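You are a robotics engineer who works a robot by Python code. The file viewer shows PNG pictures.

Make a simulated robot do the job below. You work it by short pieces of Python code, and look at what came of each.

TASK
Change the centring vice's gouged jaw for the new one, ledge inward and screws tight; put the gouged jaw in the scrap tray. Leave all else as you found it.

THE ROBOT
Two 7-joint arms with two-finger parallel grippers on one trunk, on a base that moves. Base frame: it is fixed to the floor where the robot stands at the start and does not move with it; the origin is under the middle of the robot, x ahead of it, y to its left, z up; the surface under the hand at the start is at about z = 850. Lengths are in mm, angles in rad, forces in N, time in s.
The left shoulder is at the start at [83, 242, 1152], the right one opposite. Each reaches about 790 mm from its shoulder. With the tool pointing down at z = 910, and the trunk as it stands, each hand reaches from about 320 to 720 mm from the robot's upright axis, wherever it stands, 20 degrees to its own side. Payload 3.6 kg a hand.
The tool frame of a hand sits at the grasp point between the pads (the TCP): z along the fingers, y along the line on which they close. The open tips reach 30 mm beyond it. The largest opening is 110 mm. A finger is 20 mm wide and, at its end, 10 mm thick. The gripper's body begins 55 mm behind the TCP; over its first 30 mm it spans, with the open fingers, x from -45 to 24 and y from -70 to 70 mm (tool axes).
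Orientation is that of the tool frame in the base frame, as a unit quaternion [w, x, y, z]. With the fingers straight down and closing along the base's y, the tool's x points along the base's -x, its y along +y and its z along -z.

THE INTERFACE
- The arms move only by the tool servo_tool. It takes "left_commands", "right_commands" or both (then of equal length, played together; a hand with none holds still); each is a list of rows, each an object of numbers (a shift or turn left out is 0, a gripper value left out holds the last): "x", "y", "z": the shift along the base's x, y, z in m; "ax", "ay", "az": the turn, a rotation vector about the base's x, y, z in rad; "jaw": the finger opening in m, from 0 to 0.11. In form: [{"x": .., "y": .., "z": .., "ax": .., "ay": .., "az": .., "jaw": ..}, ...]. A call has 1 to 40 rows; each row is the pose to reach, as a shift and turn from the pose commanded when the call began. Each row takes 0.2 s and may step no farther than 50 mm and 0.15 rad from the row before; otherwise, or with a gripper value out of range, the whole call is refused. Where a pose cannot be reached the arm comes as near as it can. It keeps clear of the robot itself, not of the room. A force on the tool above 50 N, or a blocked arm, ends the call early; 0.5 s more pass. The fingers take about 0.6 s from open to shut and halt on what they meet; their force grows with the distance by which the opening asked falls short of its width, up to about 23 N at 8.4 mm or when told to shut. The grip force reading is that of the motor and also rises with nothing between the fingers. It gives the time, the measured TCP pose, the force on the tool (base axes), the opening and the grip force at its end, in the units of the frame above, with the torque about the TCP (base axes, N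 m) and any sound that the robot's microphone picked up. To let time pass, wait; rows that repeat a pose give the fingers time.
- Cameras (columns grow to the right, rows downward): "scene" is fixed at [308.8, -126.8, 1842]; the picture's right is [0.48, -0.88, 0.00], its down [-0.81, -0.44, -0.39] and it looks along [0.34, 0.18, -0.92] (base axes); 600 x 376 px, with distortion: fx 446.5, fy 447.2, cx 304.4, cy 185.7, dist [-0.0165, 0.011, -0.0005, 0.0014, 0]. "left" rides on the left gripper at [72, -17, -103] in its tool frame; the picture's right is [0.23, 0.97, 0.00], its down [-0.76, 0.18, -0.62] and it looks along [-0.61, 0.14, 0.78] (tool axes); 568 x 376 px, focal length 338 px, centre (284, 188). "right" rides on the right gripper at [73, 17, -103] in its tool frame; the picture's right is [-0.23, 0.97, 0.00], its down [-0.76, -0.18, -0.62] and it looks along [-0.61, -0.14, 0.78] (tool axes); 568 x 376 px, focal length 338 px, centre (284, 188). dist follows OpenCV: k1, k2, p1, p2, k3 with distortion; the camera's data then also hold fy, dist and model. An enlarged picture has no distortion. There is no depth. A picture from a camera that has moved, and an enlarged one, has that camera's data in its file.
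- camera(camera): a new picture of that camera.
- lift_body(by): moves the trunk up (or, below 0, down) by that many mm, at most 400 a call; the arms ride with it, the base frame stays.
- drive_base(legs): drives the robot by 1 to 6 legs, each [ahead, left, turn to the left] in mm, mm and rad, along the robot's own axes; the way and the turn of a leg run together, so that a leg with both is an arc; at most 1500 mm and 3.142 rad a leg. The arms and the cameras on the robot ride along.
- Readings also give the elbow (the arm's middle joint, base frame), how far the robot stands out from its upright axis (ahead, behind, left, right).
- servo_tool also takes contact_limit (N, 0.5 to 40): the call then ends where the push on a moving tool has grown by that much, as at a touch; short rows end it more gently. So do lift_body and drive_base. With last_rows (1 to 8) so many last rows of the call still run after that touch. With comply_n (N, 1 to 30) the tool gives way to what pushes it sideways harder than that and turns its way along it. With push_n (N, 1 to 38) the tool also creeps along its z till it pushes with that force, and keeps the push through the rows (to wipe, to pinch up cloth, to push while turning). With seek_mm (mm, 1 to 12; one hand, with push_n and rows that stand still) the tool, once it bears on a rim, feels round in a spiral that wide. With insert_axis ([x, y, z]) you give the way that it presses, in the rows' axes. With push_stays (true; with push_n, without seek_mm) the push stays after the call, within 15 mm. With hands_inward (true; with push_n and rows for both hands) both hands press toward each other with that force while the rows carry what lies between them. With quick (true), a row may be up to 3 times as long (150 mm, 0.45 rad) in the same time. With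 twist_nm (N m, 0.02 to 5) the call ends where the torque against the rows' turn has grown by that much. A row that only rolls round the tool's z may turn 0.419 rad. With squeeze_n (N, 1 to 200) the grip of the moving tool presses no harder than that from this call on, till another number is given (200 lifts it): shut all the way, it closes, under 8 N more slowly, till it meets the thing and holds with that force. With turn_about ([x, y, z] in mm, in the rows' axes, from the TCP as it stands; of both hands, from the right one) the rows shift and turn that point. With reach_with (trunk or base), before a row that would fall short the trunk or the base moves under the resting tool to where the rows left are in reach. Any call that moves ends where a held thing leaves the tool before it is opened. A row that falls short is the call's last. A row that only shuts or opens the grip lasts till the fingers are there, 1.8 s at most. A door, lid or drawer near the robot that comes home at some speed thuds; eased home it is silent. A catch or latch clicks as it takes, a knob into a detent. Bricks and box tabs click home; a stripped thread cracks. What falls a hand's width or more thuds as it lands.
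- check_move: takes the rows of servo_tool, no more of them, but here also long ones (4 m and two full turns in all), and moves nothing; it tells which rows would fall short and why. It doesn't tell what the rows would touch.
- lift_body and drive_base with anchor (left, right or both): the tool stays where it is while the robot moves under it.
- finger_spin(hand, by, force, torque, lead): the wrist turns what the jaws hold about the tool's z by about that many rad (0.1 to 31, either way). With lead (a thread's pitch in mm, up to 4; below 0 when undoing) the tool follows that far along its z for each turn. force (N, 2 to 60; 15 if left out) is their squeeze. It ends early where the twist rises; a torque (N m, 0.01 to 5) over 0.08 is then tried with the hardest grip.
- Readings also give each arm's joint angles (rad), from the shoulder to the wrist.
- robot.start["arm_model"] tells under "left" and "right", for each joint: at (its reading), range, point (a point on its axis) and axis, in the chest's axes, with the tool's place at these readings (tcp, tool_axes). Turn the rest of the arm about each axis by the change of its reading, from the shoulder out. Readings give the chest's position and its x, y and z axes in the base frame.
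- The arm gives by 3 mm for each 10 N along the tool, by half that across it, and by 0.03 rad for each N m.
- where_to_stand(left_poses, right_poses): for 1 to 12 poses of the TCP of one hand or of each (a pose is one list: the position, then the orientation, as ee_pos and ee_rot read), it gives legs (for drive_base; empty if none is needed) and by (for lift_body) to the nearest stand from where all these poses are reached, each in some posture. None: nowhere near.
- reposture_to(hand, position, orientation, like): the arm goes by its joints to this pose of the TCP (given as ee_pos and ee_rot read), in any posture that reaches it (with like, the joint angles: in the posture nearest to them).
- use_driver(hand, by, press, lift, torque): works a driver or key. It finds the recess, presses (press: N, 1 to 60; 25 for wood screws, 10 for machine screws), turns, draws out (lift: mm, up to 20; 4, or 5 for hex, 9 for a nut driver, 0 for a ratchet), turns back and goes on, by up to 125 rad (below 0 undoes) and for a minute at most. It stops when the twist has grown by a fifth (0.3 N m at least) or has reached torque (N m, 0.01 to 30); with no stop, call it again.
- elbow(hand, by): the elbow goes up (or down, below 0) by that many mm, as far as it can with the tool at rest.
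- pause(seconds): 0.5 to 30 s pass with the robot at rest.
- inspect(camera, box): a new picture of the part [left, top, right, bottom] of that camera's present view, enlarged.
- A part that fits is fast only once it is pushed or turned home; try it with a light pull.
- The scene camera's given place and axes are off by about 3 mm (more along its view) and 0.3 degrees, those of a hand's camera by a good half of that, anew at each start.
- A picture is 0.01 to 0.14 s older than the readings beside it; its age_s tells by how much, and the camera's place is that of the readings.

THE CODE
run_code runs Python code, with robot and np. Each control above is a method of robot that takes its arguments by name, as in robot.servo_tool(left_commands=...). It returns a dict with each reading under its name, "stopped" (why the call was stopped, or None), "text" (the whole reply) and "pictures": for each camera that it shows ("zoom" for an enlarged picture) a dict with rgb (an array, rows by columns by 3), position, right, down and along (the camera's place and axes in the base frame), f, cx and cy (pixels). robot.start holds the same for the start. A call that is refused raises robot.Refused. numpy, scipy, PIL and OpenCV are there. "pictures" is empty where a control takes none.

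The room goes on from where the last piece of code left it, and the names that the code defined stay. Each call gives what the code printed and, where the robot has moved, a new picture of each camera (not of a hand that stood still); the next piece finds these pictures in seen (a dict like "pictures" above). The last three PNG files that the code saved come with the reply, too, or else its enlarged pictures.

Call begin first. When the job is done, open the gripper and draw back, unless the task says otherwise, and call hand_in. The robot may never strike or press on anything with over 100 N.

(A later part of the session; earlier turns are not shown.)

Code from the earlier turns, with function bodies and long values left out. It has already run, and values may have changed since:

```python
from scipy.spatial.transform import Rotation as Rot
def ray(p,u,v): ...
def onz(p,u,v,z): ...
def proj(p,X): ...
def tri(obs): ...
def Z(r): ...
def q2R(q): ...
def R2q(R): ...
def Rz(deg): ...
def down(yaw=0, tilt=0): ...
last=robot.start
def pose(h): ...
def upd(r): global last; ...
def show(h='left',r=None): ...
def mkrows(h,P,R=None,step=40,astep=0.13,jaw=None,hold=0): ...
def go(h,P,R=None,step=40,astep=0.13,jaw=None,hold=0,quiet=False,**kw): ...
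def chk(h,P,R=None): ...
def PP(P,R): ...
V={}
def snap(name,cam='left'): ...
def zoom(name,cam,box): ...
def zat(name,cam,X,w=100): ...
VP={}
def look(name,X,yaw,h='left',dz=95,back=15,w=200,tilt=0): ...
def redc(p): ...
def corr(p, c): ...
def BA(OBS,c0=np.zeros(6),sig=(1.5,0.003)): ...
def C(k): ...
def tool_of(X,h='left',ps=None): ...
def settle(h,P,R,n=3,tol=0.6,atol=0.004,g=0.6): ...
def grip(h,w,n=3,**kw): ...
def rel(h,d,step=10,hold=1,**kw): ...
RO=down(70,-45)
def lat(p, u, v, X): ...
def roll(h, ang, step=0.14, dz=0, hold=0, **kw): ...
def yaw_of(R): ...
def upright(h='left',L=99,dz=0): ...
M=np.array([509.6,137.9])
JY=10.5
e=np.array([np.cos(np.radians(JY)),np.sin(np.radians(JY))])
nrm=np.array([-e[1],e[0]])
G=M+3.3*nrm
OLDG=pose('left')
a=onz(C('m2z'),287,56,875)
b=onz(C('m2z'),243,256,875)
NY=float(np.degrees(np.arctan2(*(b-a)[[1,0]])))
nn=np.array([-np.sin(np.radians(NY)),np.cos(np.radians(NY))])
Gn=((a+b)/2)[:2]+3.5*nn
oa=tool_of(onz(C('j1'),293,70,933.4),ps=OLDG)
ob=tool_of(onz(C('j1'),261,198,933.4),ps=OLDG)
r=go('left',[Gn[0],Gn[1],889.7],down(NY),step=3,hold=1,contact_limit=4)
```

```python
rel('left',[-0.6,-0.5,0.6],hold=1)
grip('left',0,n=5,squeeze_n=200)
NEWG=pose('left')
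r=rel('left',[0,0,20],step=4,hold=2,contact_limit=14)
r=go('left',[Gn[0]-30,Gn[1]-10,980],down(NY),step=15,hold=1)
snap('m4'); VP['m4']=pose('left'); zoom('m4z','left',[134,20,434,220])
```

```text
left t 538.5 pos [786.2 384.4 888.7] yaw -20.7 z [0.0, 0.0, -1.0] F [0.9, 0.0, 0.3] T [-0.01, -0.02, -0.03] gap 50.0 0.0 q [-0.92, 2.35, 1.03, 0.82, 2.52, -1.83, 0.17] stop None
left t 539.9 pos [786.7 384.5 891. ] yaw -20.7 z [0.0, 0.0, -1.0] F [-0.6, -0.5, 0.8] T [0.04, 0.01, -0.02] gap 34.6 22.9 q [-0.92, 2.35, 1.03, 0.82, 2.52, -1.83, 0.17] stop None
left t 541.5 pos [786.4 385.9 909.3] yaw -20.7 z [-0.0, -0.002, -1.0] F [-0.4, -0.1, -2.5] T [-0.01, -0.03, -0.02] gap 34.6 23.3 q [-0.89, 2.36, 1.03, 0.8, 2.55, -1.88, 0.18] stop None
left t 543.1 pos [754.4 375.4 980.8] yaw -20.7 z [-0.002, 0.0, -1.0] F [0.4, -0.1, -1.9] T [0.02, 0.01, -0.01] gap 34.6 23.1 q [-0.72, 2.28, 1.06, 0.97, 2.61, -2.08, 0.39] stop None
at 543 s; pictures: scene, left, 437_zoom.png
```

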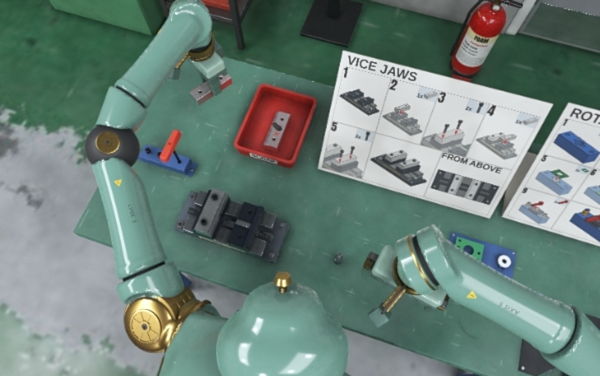

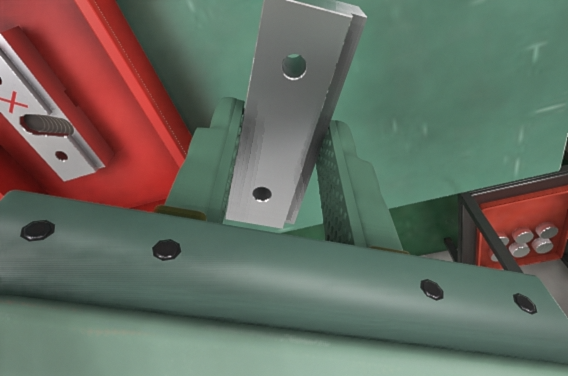

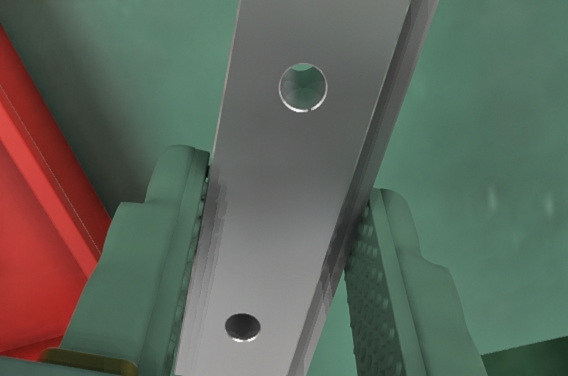

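```python
zt=NEWG[0][2]-875
p,R=VP['m4']
na=tool_of(onz(C('m4z'),303,88,p[2]-zt),ps=VP['m4']); nb=tool_of(onz(C('m4z'),242,328,p[2]-zt),ps=VP['m4']); print(na,nb,zt)
go('left',[700,300,1020],down(0),step=25,hold=0)
go('left',[620,200,1020],down(JY),step=25,hold=1)
r=upd(robot.drive_base(legs=[[-45,0,0]],anchor='left')); print(r['stopped'],r['robot x, y, heading'])
r=upd(robot.lift_body(by=110,anchor='left')); print(r['stopped'],r['chest position']); show(); show('right')
go('left',[G[0],G[1],1000],down(JY),step=25,hold=1); print(last['left_elbow'])
chk('right',[455,-25,1020],RO)
```

```text
[31.49 -1.4  16.06] [-29.13  -1.09  15.94] 16.0
left t 544.6 pos [ 701.   299.6 1020.8] yaw -0.2 z [0.0, 0.01, -1.0] F [-0.2, 0.0, -2.3] T [0.02, -0.02, 0.03] gap 34.6 23.0 q [-0.42, 2.23, 0.88, 1.42, 2.71, -2.04, 1.04] stop None
left t 546.4 pos [ 619.   200.1 1018.3] yaw 10.9 z [0.004, -0.002, -1.0] F [0.9, 0.1, -0.9] T [0.02, 0.01, -0.04] gap 34.6 23.3 q [-0.18, 2.23, 0.79, 1.9, 2.76, -1.87, 1.52] stop None
None [92.2, -100.4, -0.002]
None [160.5, -98.0, 1143.4]
left t 550.3 pos [ 621.4  201.7 1017.2] yaw 10.7 z [0.003, -0.006, -1.0] F [0.7, 0.7, -1.0] T [0.0, 0.0, 0.02] gap 34.6 22.8 q [-0.72, 2.35, 0.83, 1.66, 2.47, -1.57, 1.29] stop None
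right t 550.3 pos [ 463.7 -199.5 1185.2] yaw -0.2 z [-0.006, 0.0, -1.0] F [0.0, 0.0, -0.5] T [-0.03, -0.04, -0.01] gap 109.9 0.1 q [2.4, 0.53, -1.5, 1.91, -1.66, 2.16, -2.45] stop None
left t 552.2 pos [ 508.9  141.5 1000.7] yaw 10.7 z [0.002, -0.002, -1.0] F [0.2, 0.3, -2.2] T [0.01, -0.02, 0.0] gap 34.6 22.6 q [-0.58, 2.29, 0.77, 2.17, 2.33, -1.41, 1.63] stop None
[346.0, 364.5, 1287.9]
every row is in reach
at 552 s; pictures: scene, right, left
```

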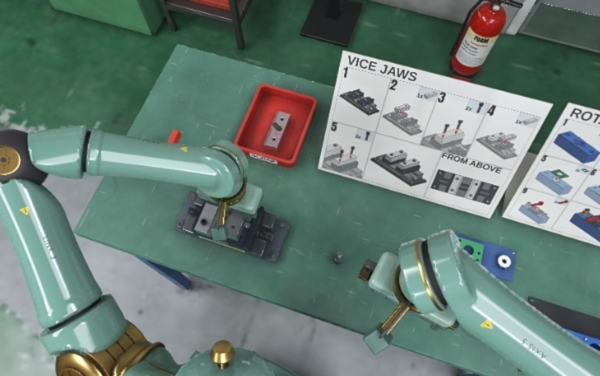

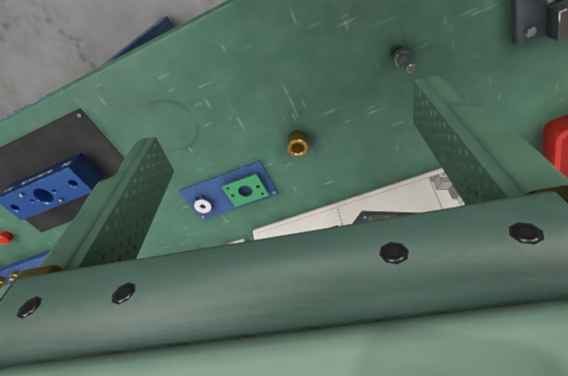

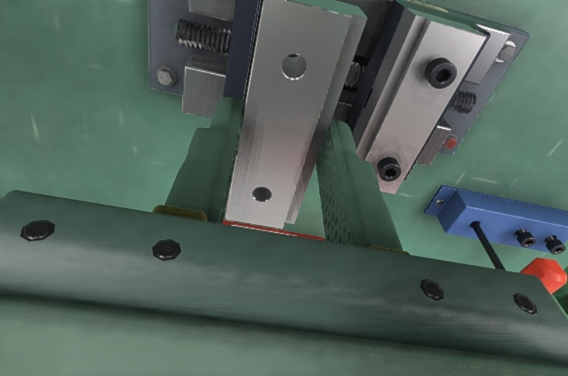

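```python
go('right',[465,-80,1100],RO,hold=1)
go('right',[455,-23,1020.7],RO,hold=2)
T=np.array([510.6,141.5])
go('left',[T[0],T[1],961],down(JY+0.2),step=10,hold=2,contact_limit=5); settle('left',[T[0],T[1],961],down(JY+0.2),n=3); show()
zat('p0r','right',[M[0],M[1],915],200); snap('p0'); VP['p0']=pose('left'); zoom('p0z','left',[134,0,434,200])
```

```text
right t 554.9 pos [ 464.5  -80.5 1100.7] yaw 69.7 z [0.246, 0.661, -0.709] F [0.1, 0.3, 0.2] T [0.01, -0.04, -0.02] gap 109.9 0.2 q [1.93, 0.59, -1.37, 2.33, -2.04, 1.21, -2.82] stop None
right t 556.1 pos [ 457.1  -21.  1020.6] yaw 70.4 z [0.237, 0.665, -0.708] F [-0.2, 0.6, 0.8] T [0.02, -0.01, 0.01] gap 109.9 0.0 q [1.79, 0.38, -1.55, 2.28, -2.4, 1.17, -2.62] stop None
left t 558.2 pos [510.4 139.1 961.3] yaw 10.7 z [0.002, -0.002, -1.0] F [0.6, -0.8, -1.8] T [-0.01, -0.02, 0.0] gap 34.6 22.7 q [-0.67, 2.31, 0.76, 2.18, 2.2, -1.32, 1.66] stop None
left t 560.4 pos [510.7 140.9 960.2] yaw 10.7 z [-0.002, 0.002, -1.0] F [-0.5, 0.3, -2.1] T [0.02, 0.0, 0.01] gap 34.6 22.9 q [-0.66, 2.31, 0.75, 2.17, 2.21, -1.33, 1.65] stop None
at 560 s; pictures: scene, right, left, 453_zoom.png, 455_zoom.png
```

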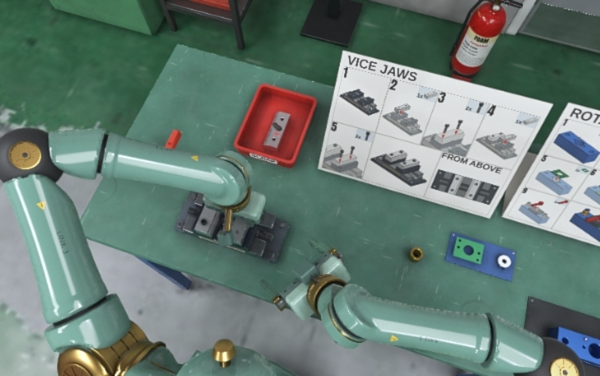

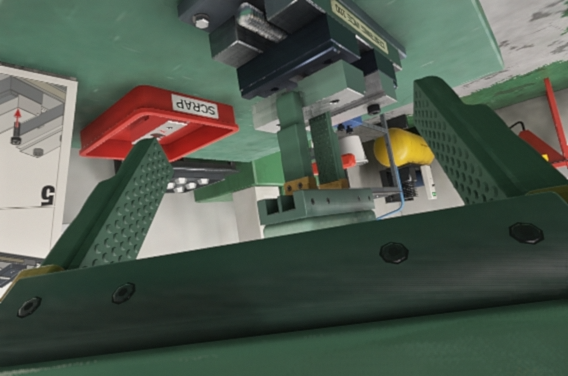

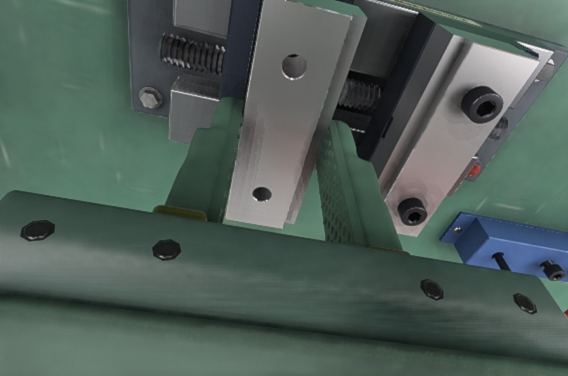

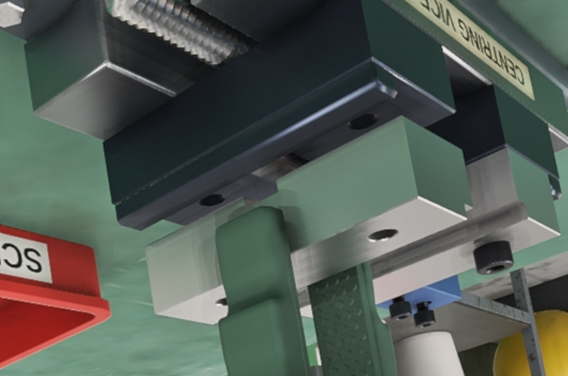

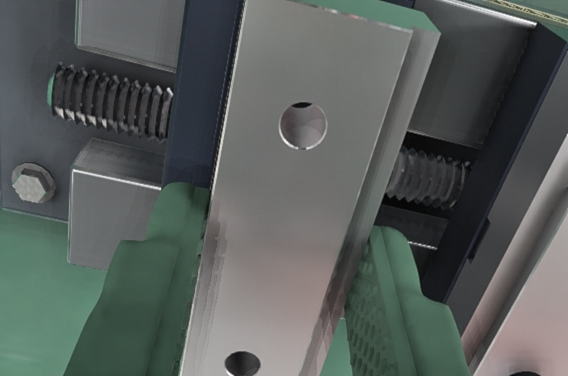

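```python
def onplane(p,u,v,off):
    o,d=ray(p,u,v); n3=np.r_[nrm,0]; t=(off-(o[:2]-M)@nrm)/(d@n3); X=o+t*d; return np.array([(X[:2]-M)@e,X[2]])
print('old',onplane(V['j0r'],411,153,-14),onplane(V['j0r'],155,279,-14),'ref',onplane(V['j0r'],370,57,-23),onplane(V['j0r'],120,205,-23))
print('new',onplane(V['p0r'],418,195,-12.6),onplane(V['p0r'],154,313,-12.6),'ref',onplane(V['p0r'],372,57,-23),onplane(V['p0r'],115,206,-23))
r=go('left',[510.6,141.6,946],None,step=1,contact_limit=4)
zat('p1r','right',[M[0],M[1],915],200)
```

```text
old [-52.1 930.2] [ 48.73 930.69] ref [-50.24 903.91] [ 50.74 905.2 ]
new [-50.3  940.96] [ 51.14 941.44] ref [-49.68 903.95] [ 51.74 905.48]
left t 563.2 pos [510.7 140.  951.7] yaw 10.7 z [-0.004, 0.002, -1.0] F [-2.9, 0.8, -2.8] T [-0.05, 0.07, -0.05] gap 34.6 23.0 q [-0.68, 2.31, 0.74, 2.17, 2.18, -1.31, 1.65] stop stopped in row 11 (left hand): the force on the tool changed by as much as was asked; the commanded pose now lies on the row's line, as far along as the tool got
at 563 s; pictures: scene, left, 459_zoom.png
```

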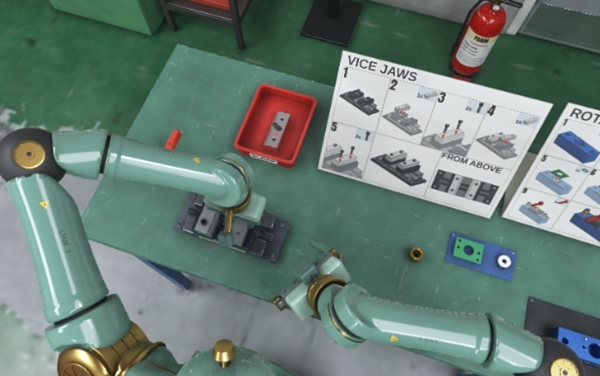

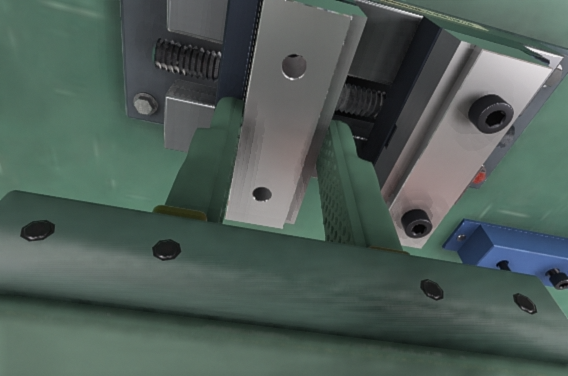

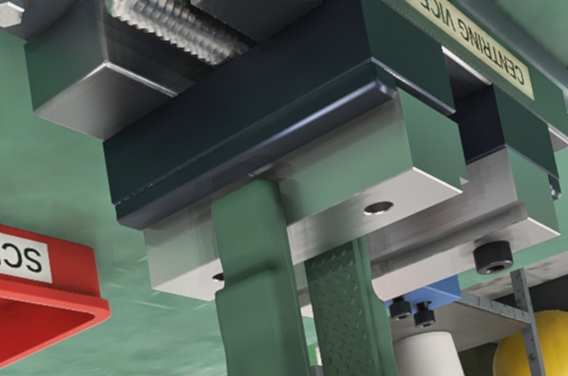

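```python
rel('left',[-1.1,-0.2,0],hold=2)
r=rel('left',[0,0,-5],step=0.7,hold=0,contact_limit=7)
upd(robot.pause(seconds=1)); show(); print(last['left_mean force'])
zat('p2r','right',[M[0],M[1],915],200)
```

```text
left t 563.8 pos [511.2 140.1 954.4] yaw 10.7 z [-0.0, 0.002, -1.0] F [-0.3, 0.3, -1.3] T [0.0, 0.03, 0.01] gap 34.6 22.4 q [-0.68, 2.31, 0.74, 2.18, 2.18, -1.31, 1.65] stop None
left t 565.6 pos [509.9 141.  950.5] yaw 10.7 z [-0.0, 0.002, -1.0] F [0.5, 1.0, 0.9] T [-0.04, 0.13, -0.05] gap 34.6 23.0 q [-0.69, 2.31, 0.74, 2.18, 2.17, -1.3, 1.65] stop None
left t 566.6 pos [509.5 140.7 950.5] yaw 10.7 z [-0.0, 0.002, -1.0] F [0.1, 0.6, 0.2] T [0.06, -0.1, 0.05] gap 34.6 23.5 q [-0.69, 2.31, 0.74, 2.18, 2.17, -1.3, 1.66] stop None
[-0.17, 0.11, 1.43]
at 567 s; pictures: scene, 465_zoom.png
```

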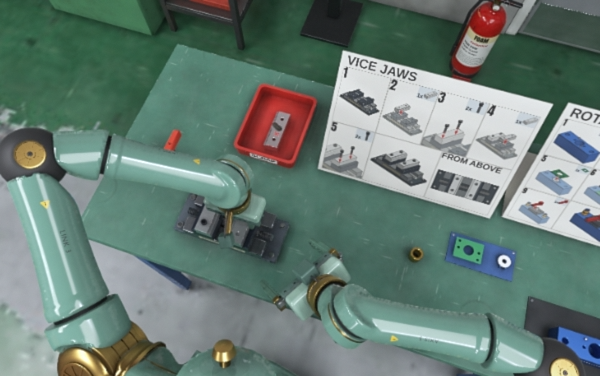

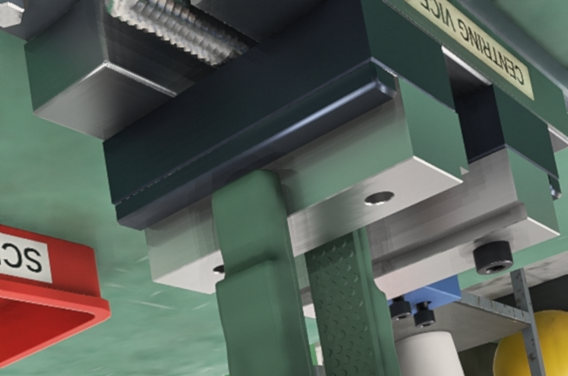

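```python
for i in range(5):
    rel('left',np.r_[-0.7*nrm,0],hold=3); mf=last.get('left_mean force'); print(mf)
    if mf is not None and np.array(mf[:2])@nrm>6: break
zat('p3r','right',[M[0],M[1],915],200); zoom('p3z','left',[134,0,434,200])
```

```text
left t 567.5 pos [509.5 140.5 950.4] yaw 10.7 z [-0.0, 0.004, -1.0] F [-0.2, 0.3, 2.9] T [0.01, 0.09, -0.04] gap 34.6 22.9 q [-0.69, 2.31, 0.74, 2.18, 2.17, -1.3, 1.66] stop None
[1.18, 0.72, 1.63]
left t 568.4 pos [511.4 138.9 950.5] yaw 10.7 z [-0.0, 0.004, -1.0] F [-0.1, 2.3, 4.3] T [-0.02, -0.14, 0.0] gap 34.6 23.5 q [-0.69, 2.32, 0.74, 2.18, 2.17, -1.3, 1.66] stop None
[0.5, 2.14, 4.35]
left t 569.3 pos [511.3 138.6 950.5] yaw 10.3 z [-0.001, 0.006, -1.0] F [2.2, 3.4, 2.7] T [0.14, -0.27, -0.09] gap 34.6 23.0 q [-0.69, 2.32, 0.74, 2.18, 2.17, -1.3, 1.66] stop None
[2.2, 4.67, 2.49]
left t 570.2 pos [511.3 138.6 950.5] yaw 10.3 z [-0.001, 0.006, -1.0] F [0.4, 2.4, -0.2] T [0.1, -0.11, -0.18] gap 34.6 22.8 q [-0.69, 2.32, 0.74, 2.18, 2.17, -1.3, 1.66] stop None
[0.15, 3.45, -0.51]
left t 571.1 pos [511.3 138.5 950.6] yaw 10.4 z [-0.001, 0.01, -1.0] F [-2.1, 6.8, 3.3] T [0.19, -0.06, -0.13] gap 34.6 23.0 q [-0.69, 2.32, 0.74, 2.18, 2.17, -1.3, 1.66] stop None
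[-1.14, 5.9, 3.24]
at 571 s; pictures: scene, 473_zoom.png, 474_zoom.png
```

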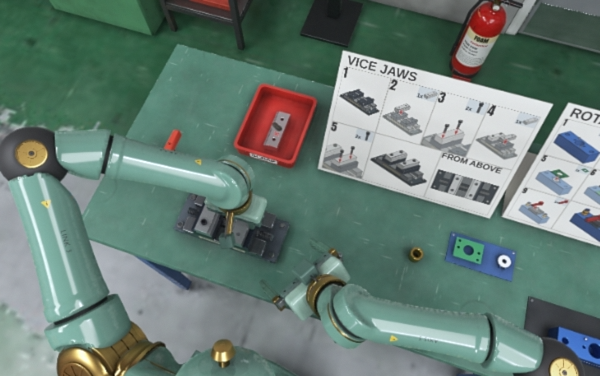

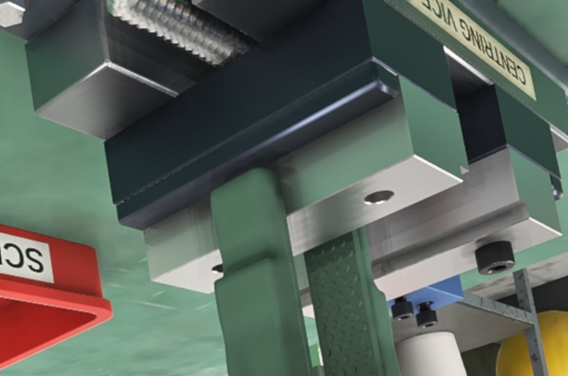

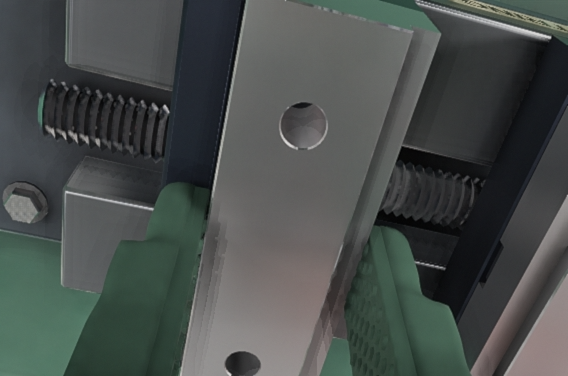

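```python
rel('left',np.r_[0.8*nrm,0],hold=1)
grip('left',40,n=3); grip('left',48,n=2)
rel('left',[0,0,45],step=8)
def overhead(name,X,yaw=JY,tilt=-22,h=150,w=95):
    R=down(yaw,tilt); P=np.array([X[0],X[1],933.4+h])-R@np.array([72,-17,-103.])
    go('left',P,R,step=25,hold=2,quiet=True); settle('left',P,R,n=2); show()
    zat(name,'left',[X[0],X[1],933.4],w); VP[name]=pose('left'); print(V[name]['position'])
R=down(JY,-22); print(R@np.array([72,-17,-103.]),R[:,2])
zat('p4r','right',[M[0],M[1],915],200)
```

```text
left t 571.6 pos [511.4 138.5 950.6] yaw 10.4 z [-0.001, 0.01, -1.0] F [-2.0, 6.8, 3.4] T [0.13, -0.07, -0.16] gap 34.6 22.4 q [-0.69, 2.32, 0.74, 2.18, 2.17, -1.3, 1.66] stop None
left t 573.0 pos [510.2 139.8 951.2] yaw 10.4 z [-0.001, 0.008, -1.0] F [0.7, 0.0, 0.8] T [0.02, 0.06, -0.01] gap 39.6 0.1 q [-0.69, 2.32, 0.74, 2.18, 2.17, -1.3, 1.65] stop None
left t 573.8 pos [509.8 139.4 950.7] yaw 10.4 z [-0.001, 0.008, -1.0] F [1.3, 0.5, -0.8] T [0.02, 0.0, 0.02] gap 47.9 0.0 q [-0.69, 2.32, 0.74, 2.18, 2.17, -1.3, 1.66] stop None
left t 575.5 pos [510.3 138.9 993.6] yaw 10.4 z [0.004, -0.002, -1.0] F [-0.8, 0.3, 0.3] T [0.0, 0.0, -0.02] gap 47.9 0.1 q [-0.56, 2.32, 0.75, 2.17, 2.32, -1.37, 1.62] stop None
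[-100.48  -35.91   68.53] [ 0.37  0.07 -0.93]
at 576 s; pictures: scene, left, 481_zoom.png
```

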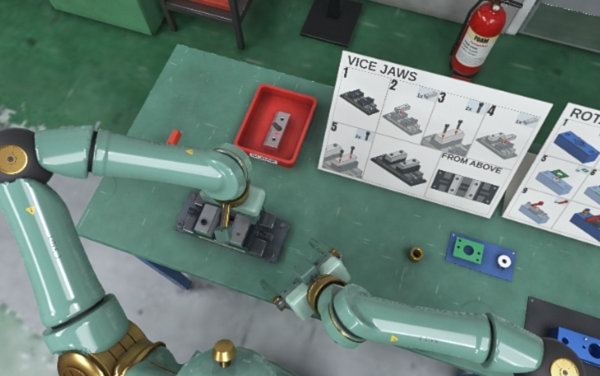

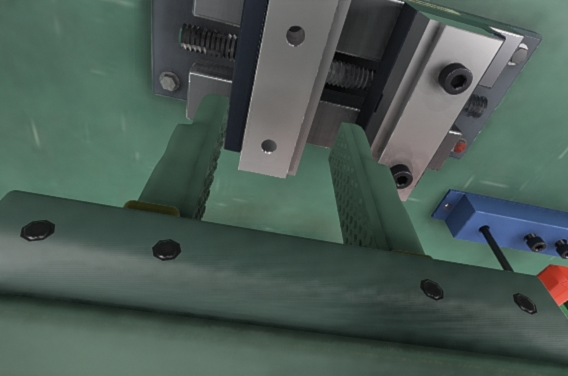

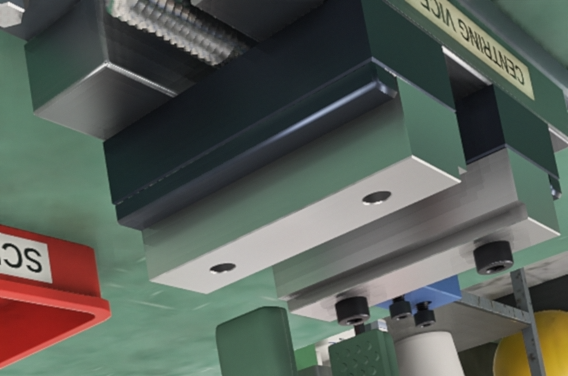

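```python
rel('left',[0,0,25],step=25)
overhead('oA',[480.5,132.2])
overhead('oB',[539.5,143.2])
```

```text
left t 576.3 pos [ 511.3  137.6 1017.9] yaw 10.4 z [0.002, -0.002, -1.0] F [-0.1, -0.4, -0.3] T [0.0, 0.03, -0.01] gap 47.9 0.0 q [-0.52, 2.31, 0.78, 2.15, 2.4, -1.44, 1.62] stop None
left t 579.4 pos [ 581.4  168.  1014.9] yaw 10.3 z [0.363, 0.064, -0.93] F [-0.2, 0.5, -0.4] T [0.01, -0.01, -0.01] gap 47.9 0.1 q [-0.54, 2.26, 0.74, 2.16, 1.91, -1.29, 1.7] stop None
[ 479.7  133.7 1082.8]
left t 581.9 pos [ 639.8  178.8 1014.9] yaw 10.8 z [0.368, 0.07, -0.927] F [-0.3, 0.9, 0.2] T [-0.01, -0.05, -0.01] gap 47.9 0.1 q [-0.65, 2.33, 0.78, 1.91, 1.94, -1.25, 1.54] stop None
[ 539.3  143.4 1083.6]
at 582 s; pictures: scene, left, 488_zoom.png, 493_zoom.png
```

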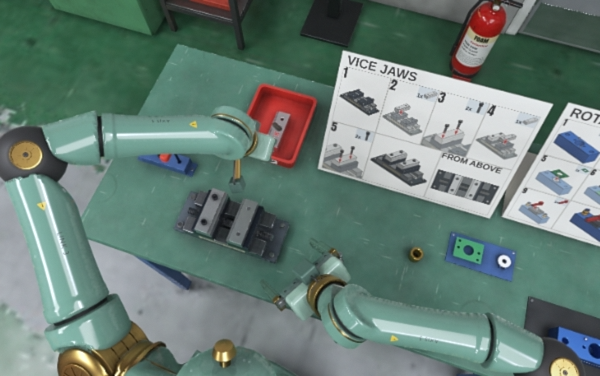

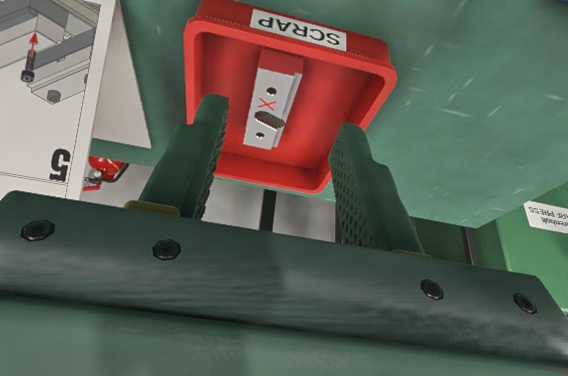

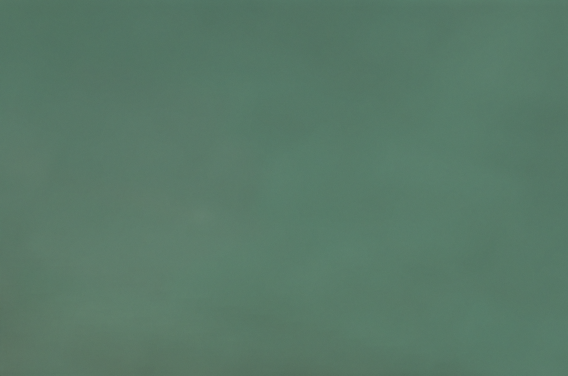

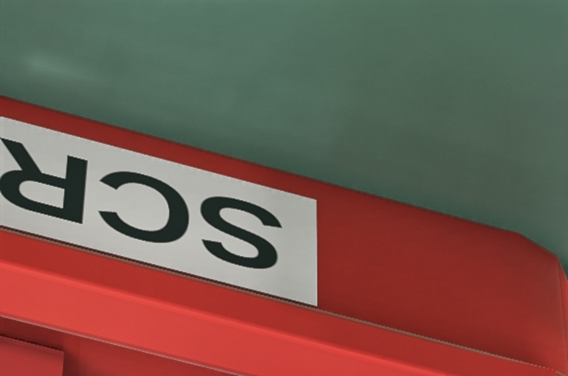

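```python
overhead('oB',[539.5,143.2],tilt=18,h=195)
overhead('oA',[480.5,132.2],tilt=18,h=195)
```

```text
left t 585.0 pos [ 571.8  165.5 1007.6] yaw 10.5 z [-0.308, -0.056, -0.95] F [-0.6, -0.4, 0.3] T [-0.05, -0.01, 0.0] gap 47.9 0.1 q [-0.81, 2.4, 0.89, 1.63, 2.8, -1.83, 1.41] stop None
[ 540.3  144.1 1128.8]
left t 587.8 pos [ 513.1  156.  1007.6] yaw 10.3 z [-0.303, -0.053, -0.952] F [0.8, -0.1, -0.6] T [0.01, 0.04, 0.04] gap 47.9 0.0 q [-0.7, 2.31, 0.85, 1.91, 2.74, -1.73, 1.51] stop None
[ 478.6  134.2 1128.5]
at 588 s; pictures: scene, left, 499_zoom.png, 504_zoom.png
```

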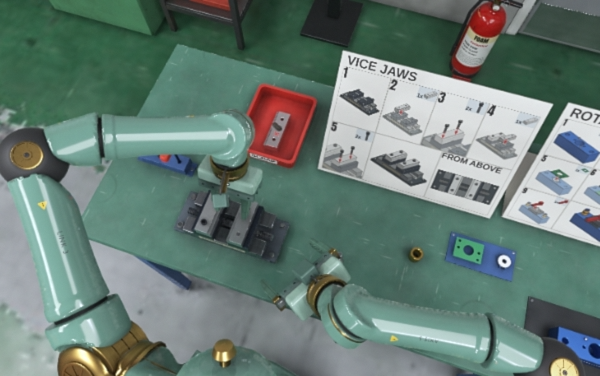

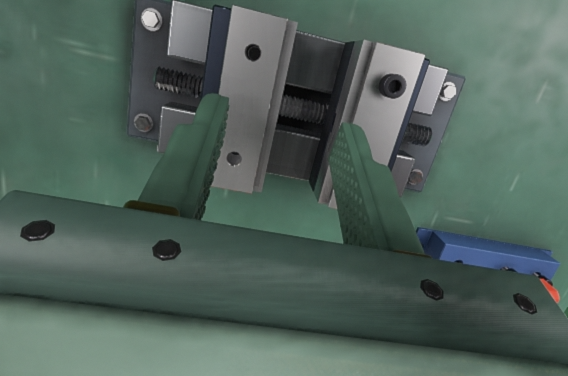

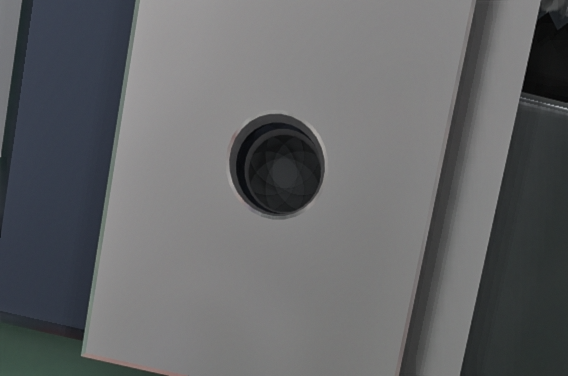

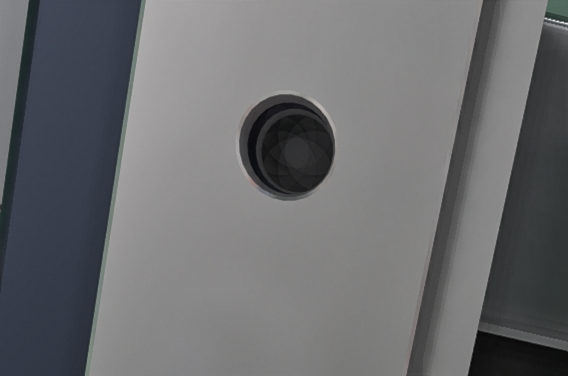

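```python
print(onz(C('oA'),287,145,933.4),onz(C('oB'),277,166,933.4))
go('left',[520,200,1050],down(0),step=30)
go('left',[564.2,413.6,1045],down(-79.5),step=35,jaw=24,hold=1)
go('left',[564.2,413.6,935],down(-79.5),step=15,hold=2,contact_limit=6); settle('left',[564.2,413.6,935],down(-79.5),n=2); show(); print(last['left_elbow'])
zat('q1','left',[564.2,413.6,892],140); VP['q1']=pose('left')
```

```text
[479.44 132.69 933.4 ] [540.19 143.66 933.4 ]
left t 589.0 pos [ 520.1  200.  1049.6] yaw 0.2 z [0.0, -0.004, -1.0] F [0.3, 0.3, -0.1] T [-0.01, 0.02, 0.01] gap 47.9 0.1 q [-0.55, 2.09, 0.91, 2.06, 2.5, -1.78, 1.42] stop None
left t 591.7 pos [ 563.1  415.  1045.7] yaw -79.9 z [-0.0, 0.006, -1.0] F [0.2, 1.1, 0.7] T [0.03, 0.0, -0.01] gap 23.8 0.1 q [-0.72, 1.85, 1.06, 1.5, 2.46, -2.12, -0.49] stop None
left t 596.6 pos [564.5 409.5 937. ] yaw -79.3 z [0.0, 0.0, -1.0] F [-0.6, -0.5, -0.9] T [0.01, 0.0, -0.03] gap 23.8 0.1 q [-0.93, 1.83, 0.96, 1.54, 2.2, -1.68, -0.68] stop None
left t 598.3 pos [564.  413.4 934.8] yaw -79.3 z [-0.001, -0.002, -1.0] F [-0.3, -0.4, 0.3] T [0.02, -0.01, 0.0] gap 23.8 0.1 q [-0.94, 1.84, 0.94, 1.53, 2.19, -1.65, -0.7] stop None
[278.1, 436.4, 1175.5]
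at 598 s; pictures: scene, left, 512_zoom.png
```

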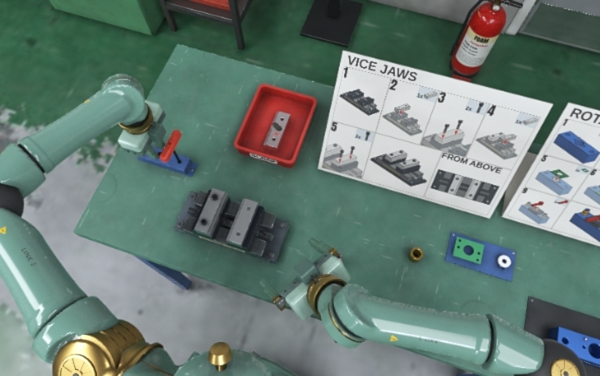

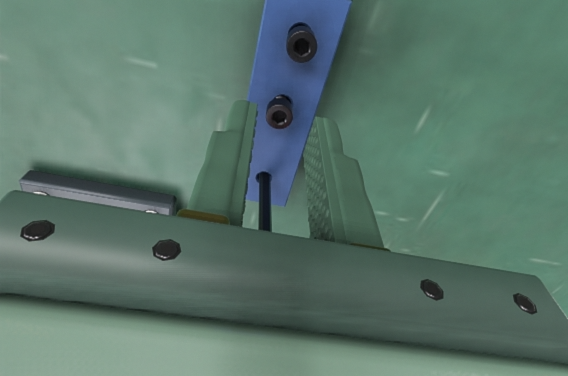

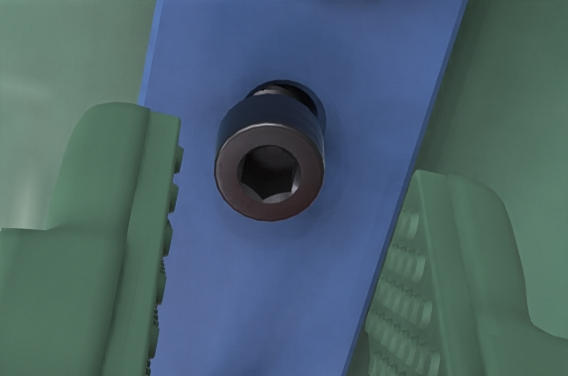

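```python
X=onz(C('q1'),270,172,892); t=tool_of(X,ps=VP['q1']); print(X,t)
p,R=VP['q1']; T=(p+R@np.array([t[0]+1.2,t[1]-1.3,0]))[:2]; print(T)
r=go('left',[T[0],T[1],913.7],down(-79.5),step=3,hold=2,contact_limit=3)
settle('left',[T[0],T[1],913.7],down(-79.5),n=2); show()
zat('q2','left',[564.2,413.6,892],140); VP['q2']=pose('left')
grip('left',0,n=5,squeeze_n=200)
zat('q3','left',[564.2,413.6,892],140); VP['q3']=pose('left')
r=rel('left',[0,0,32],step=4,contact_limit=5)
zat('q4','left',pose('left')[0]+[0,0,-40],140); VP['q4']=pose('left')
```

```text
[563.9  412.69 892.  ] [-0.63 -0.16 42.8 ]
[562.46 413.69]
left t 600.7 pos [564.  414.6 913.1] yaw -79.9 z [0.0, -0.003, -1.0] F [-0.1, 0.1, -0.4] T [-0.02, 0.02, -0.03] gap 23.8 0.0 q [-0.98, 1.86, 0.88, 1.51, 2.16, -1.53, -0.77] stop None
left t 602.1 pos [562.4 414.4 914.4] yaw -79.3 z [-0.001, -0.004, -1.0] F [0.6, -0.8, -1.2] T [0.01, 0.01, 0.0] gap 23.8 0.1 q [-0.99, 1.87, 0.87, 1.51, 2.15, -1.52, -0.77] stop None
left t 603.5 pos [562.4 414.3 914.6] yaw -79.7 z [0.007, 0.002, -1.0] F [0.4, 1.2, 0.3] T [0.05, -0.06, 0.01] gap 11.5 22.8 q [-0.99, 1.86, 0.87, 1.52, 2.14, -1.51, -0.77] stop None
left t 604.9 pos [562.5 414.  924.1] yaw -79.7 z [0.007, 0.002, -1.0] F [0.7, -0.1, -0.5] T [0.06, -0.04, 0.01] gap 11.5 22.9 q [-0.91, 1.86, 0.83, 1.53, 2.17, -1.55, -0.76] stop stopped in row 5 (left hand): the force on the tool changed by as much as was asked; the commanded pose now lies on the row's line, as far along as the tool got
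at 605 s; pictures: scene, left, 518_zoom.png, 521_zoom.png, 524_zoom.png
```

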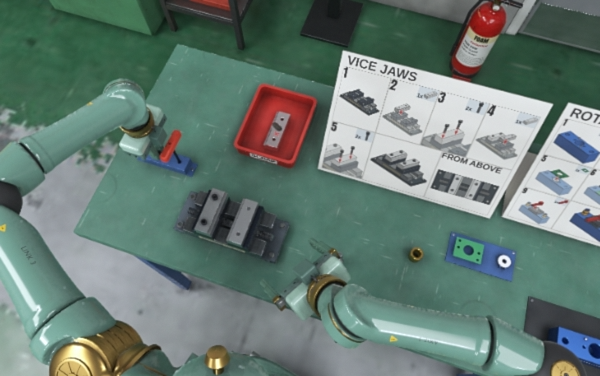

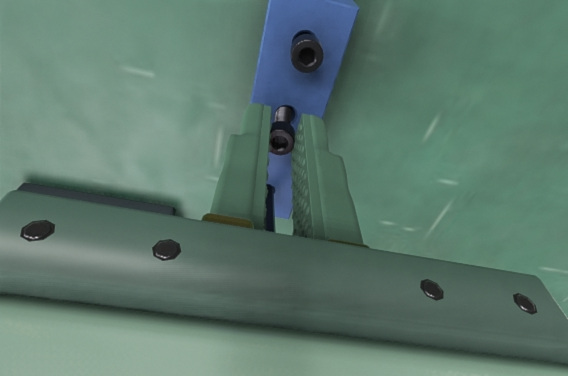

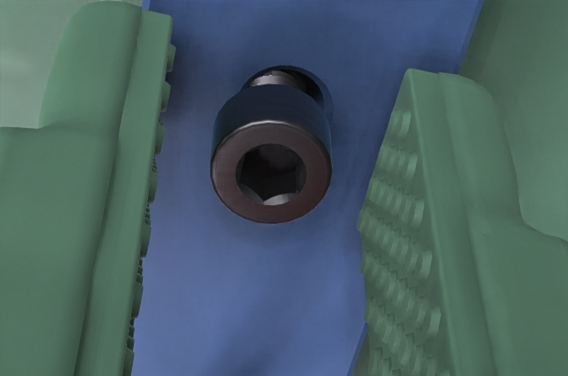

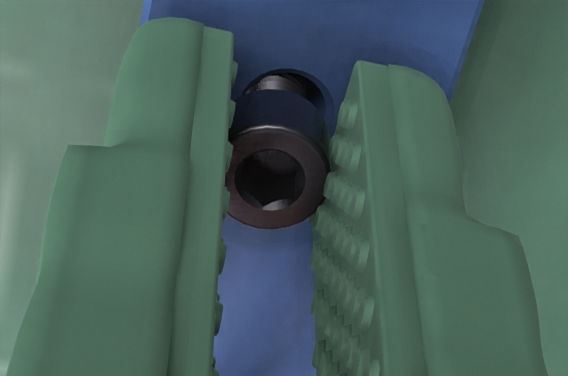

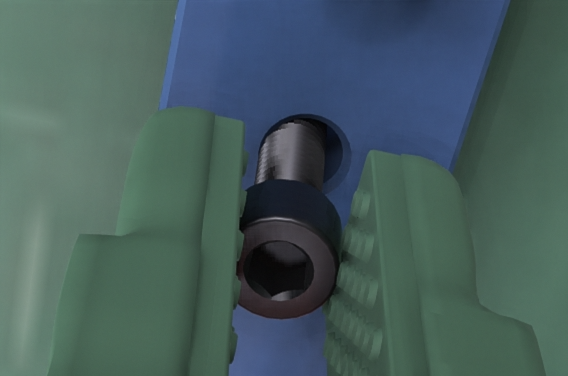

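```python
r=go('left',[563.6,413.3,914.6],down(-79.5),step=2,hold=1,contact_limit=5)
grip('left',20,n=3)
settle('left',[564.1,412.9,913.8],down(-79.5),n=3); show()
zat('q2','left',[564.2,413.6,892],140); VP['q2']=pose('left')
grip('left',0,n=5,squeeze_n=200)
zat('q3','left',[564.2,413.6,892],140); VP['q3']=pose('left')
r=rel('left',[0,0,32],step=3,contact_limit=6)
zat('q4','left',pose('left')[0]+[0,0,-40],140); VP['q4']=pose('left')
```

```text
left t 606.4 pos [564.1 414.7 915.2] yaw -79.9 z [0.0, -0.003, -1.0] F [0.1, 0.4, 0.5] T [0.01, 0.01, -0.01] gap 11.5 23.6 q [-0.93, 1.9, 0.77, 1.5, 2.18, -1.47, -0.8] stop None
left t 607.3 pos [564.  414.5 915.5] yaw -79.9 z [0.0, -0.003, -1.0] F [0.0, 0.6, 0.0] T [-0.04, -0.03, 0.0] gap 19.9 0.0 q [-0.93, 1.9, 0.77, 1.5, 2.18, -1.47, -0.8] stop None
left t 609.7 pos [563.6 412.8 915. ] yaw -79.6 z [-0.009, 0.005, -1.0] F [-0.8, 0.5, -0.2] T [0.0, 0.0, -0.01] gap 19.9 0.0 q [-0.96, 1.91, 0.77, 1.49, 2.17, -1.45, -0.8] stop None
left t 611.1 pos [564.1 413.  915.3] yaw -79.6 z [-0.009, 0.005, -1.0] F [1.0, -0.3, 0.7] T [0.05, -0.04, 0.0] gap 11.6 23.4 q [-0.96, 1.92, 0.77, 1.49, 2.17, -1.45, -0.8] stop None
left t 613.7 pos [563.6 410.9 946.1] yaw -79.6 z [-0.009, 0.005, -1.0] F [-1.1, 0.7, -0.3] T [-0.04, -0.01, -0.03] gap 11.6 23.1 q [-0.86, 1.9, 0.76, 1.51, 2.22, -1.55, -0.76] stop None
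at 614 s; pictures: scene, left, 532_zoom.png, 535_zoom.png, 538_zoom.png
```

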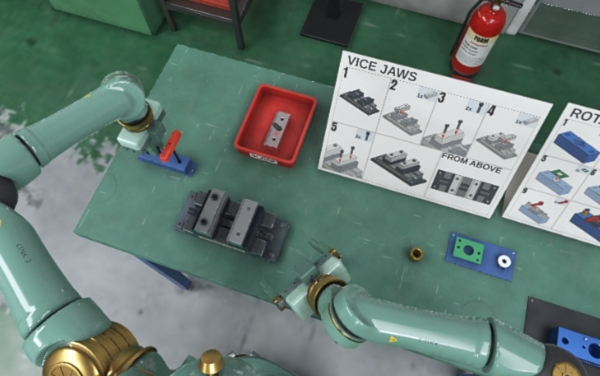

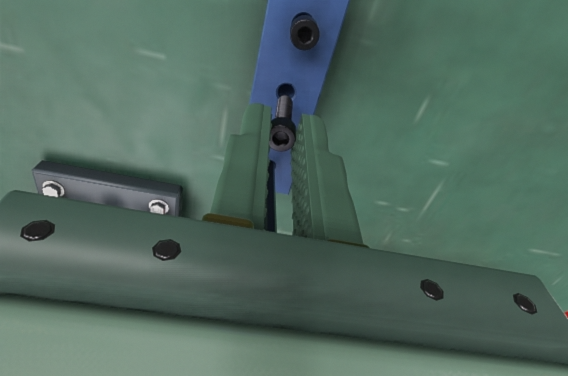

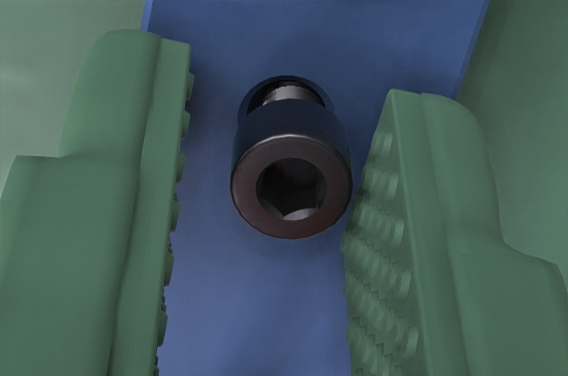

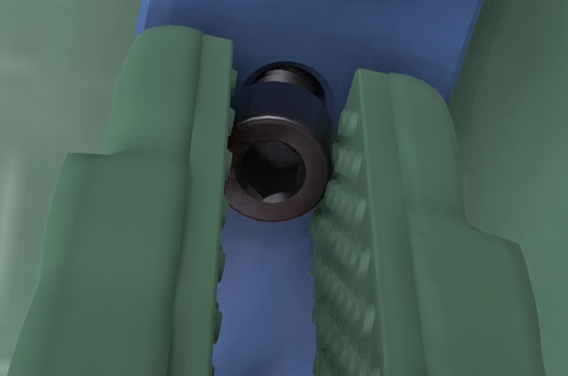

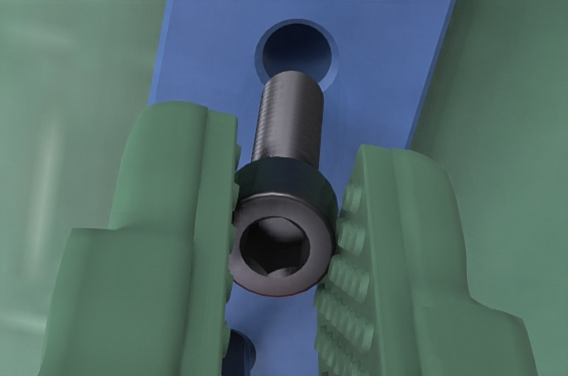

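```python
rel('left',[0,0,115],step=30)
HB=np.array([539.8,143.4,933.4]); HA=np.array([480.3,132.5,933.4])
go('left',[HB[0],HB[1],1055],down(-79.5),step=35,hold=1)
go('left',[HB[0]-1,HB[1],1002],down(-79.5),step=15,hold=2); settle('left',[HB[0]-1,HB[1],1002],down(-79.5),n=2); show()
zat('u1','left',HB+[0,0,10],120); VP['u1']=pose('left')
zat('u1r','right',HB+[0,0,18],110)
```

```text
left t 615.1 pos [ 565.7  414.  1058.1] yaw -79.7 z [-0.005, 0.007, -1.0] F [0.0, 0.0, -0.9] T [0.0, 0.02, 0.0] gap 11.6 22.7 q [-0.59, 1.95, 0.71, 1.47, 2.43, -1.85, -0.66] stop None
left t 617.3 pos [ 536.9  140.5 1057.6] yaw -79.4 z [0.002, -0.004, -1.0] F [-1.0, 0.1, -0.1] T [-0.02, -0.02, 0.02] gap 11.6 23.1 q [-0.62, 2.36, 0.81, 1.99, 2.45, -1.48, -0.03] stop None
left t 618.6 pos [ 541.2  145.2 1002.2] yaw -79.4 z [0.002, -0.001, -1.0] F [0.2, 0.3, -0.1] T [0.03, 0.01, 0.0] gap 11.6 23.3 q [-0.74, 2.35, 0.78, 2.01, 2.28, -1.36, -0.04] stop None
left t 620.1 pos [ 538.4  144.2 1002.2] yaw -79.4 z [0.002, -0.001, -1.0] F [0.0, -0.6, 0.5] T [0.0, 0.01, -0.06] gap 11.6 22.7 q [-0.74, 2.35, 0.78, 2.02, 2.28, -1.36, -0.03] stop None
at 620 s; pictures: scene, left, 546_zoom.png, 548_zoom.png
```

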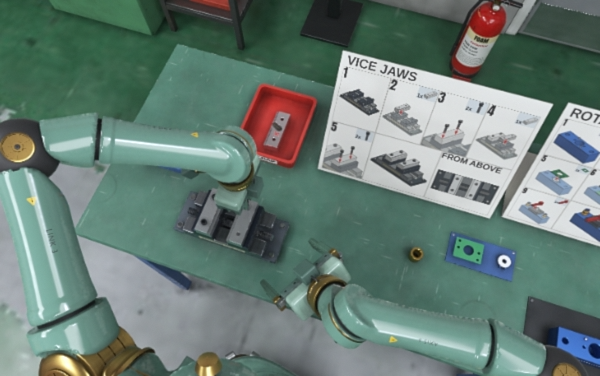

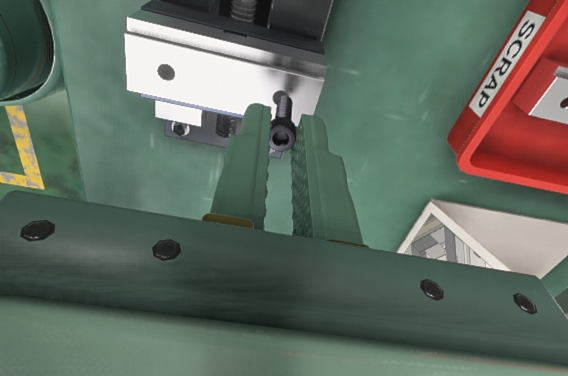

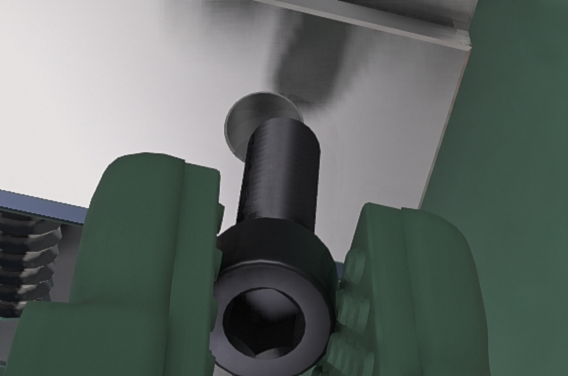

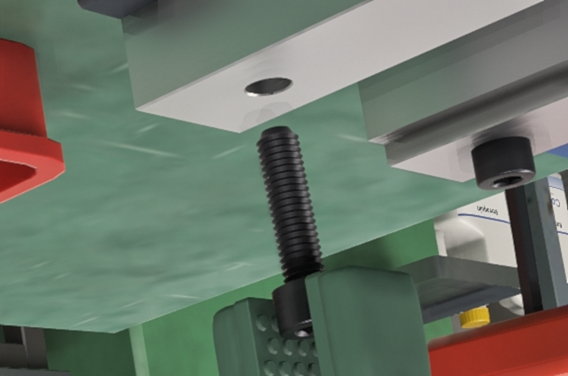

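```python
th,e1=tri([(C('u1'),264,129),(V['u1r'],268,87)]); tt,e2=tri([(C('u1'),284,149),(V['u1r'],277,134)]); hh,e3=tri([(C('u1'),265,324),(V['u1r'],305,328)])
print(th,e1,tt,e2,hh,e3); print('tip-hole',tt-th,'tip-head',tt-hh,np.linalg.norm(tt-hh))
print(tool_of(tt,ps=VP['u1']),tool_of(hh,ps=VP['u1']))
```

```text
[538.75 142.2  932.65] [0.12, 0.12] [539.99 144.52 941.  ] [0.43, 0.43] [539.28 143.13 977.91] [0.36, 0.36]
tip-hole [1.24 2.32 8.35] tip-head [  0.71   1.39 -36.92] 36.94953679824741
[ 0.12  1.54 61.2 ] [-1.17  0.64 24.29]
at 620 s; pictures: none, as the robot has not moved
```

```python
def align_screw(th,tt,hh,gap=3,ps=None,k=1.0):
    p,R=ps or pose('left')
    d=(tt-hh)/np.linalg.norm(tt-hh); rv=np.cross(d,[0,0,-1])*k
    Q=Rot.from_rotvec(rv).as_matrix(); R2=Q@R
    P=th+[0,0,gap]-Q@(tt-p)
    return P,R2
P,R2=align_screw(th,tt,hh,gap=3.5,k=0.85); print(P,R2[:,2])
go('left',P,R2,step=3,astep=0.02,hold=2); settle('left',P,R2,n=3); show()
zat('u2','left',HB+[0,0,10],120); VP['u2']=pose('left')
zat('u2r','right',HB+[0,0,18],110)
```

```text
[538.16 143.83 997.35] [-0.01 -0.03 -1.  ]
left t 621.1 pos [536.2 142.3 999.5] yaw -79.6 z [-0.016, -0.028, -0.999] F [0.1, -0.2, -0.4] T [0.01, 0.01, 0.02] gap 11.6 23.1 q [-0.76, 2.34, 0.79, 2.01, 2.29, -1.35, -0.06] stop None
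left t 622.5 pos [538.1 143.4 997.1] yaw -79.5 z [-0.014, -0.03, -0.999] F [0.5, 0.2, -0.2] T [0.0, 0.01, 0.0] gap 11.6 23.2 q [-0.76, 2.34, 0.79, 2.01, 2.29, -1.34, -0.06] stop None
at 623 s; pictures: scene, left, 554_zoom.png, 556_zoom.png
```

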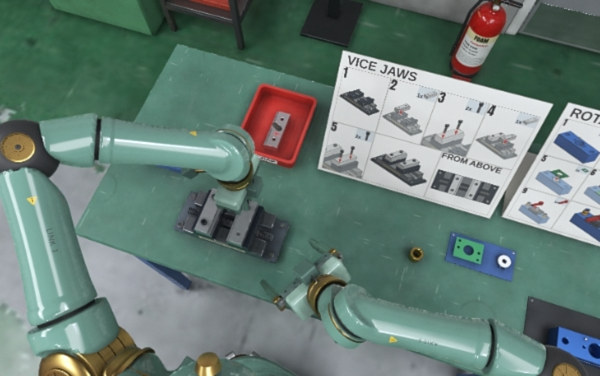

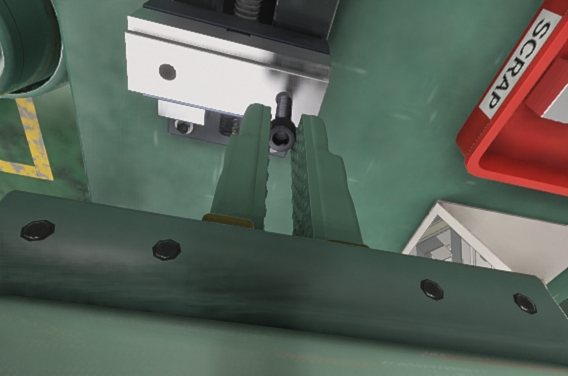

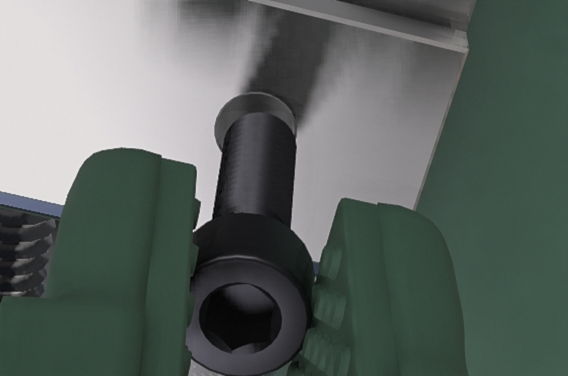

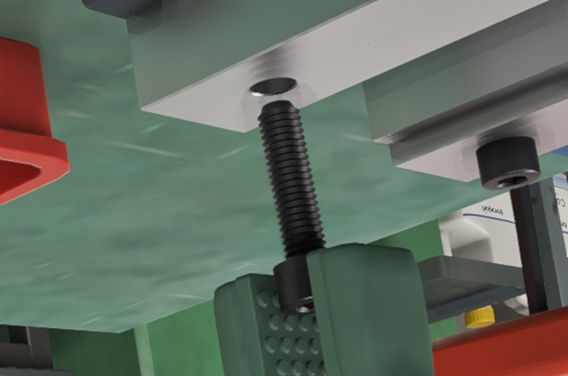

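```python
r=rel('left',[0,0,-31],step=1,hold=0,contact_limit=4)
zat('u3r','right',HB+[0,0,12],110)
```

```text
left t 629.1 pos [537.4 144.2 969.5] yaw -79.5 z [-0.007, -0.028, -1.0] F [1.4, 1.3, -1.4] T [0.06, -0.04, 0.03] gap 11.6 23.1 q [-0.82, 2.34, 0.77, 2.01, 2.2, -1.27, -0.06] stop stopped in row 30 (left hand): the force on the tool changed by as much as was asked; the commanded pose now lies on the row's line, as far along as the tool got
at 629 s; pictures: scene, left, 560_zoom.png
```

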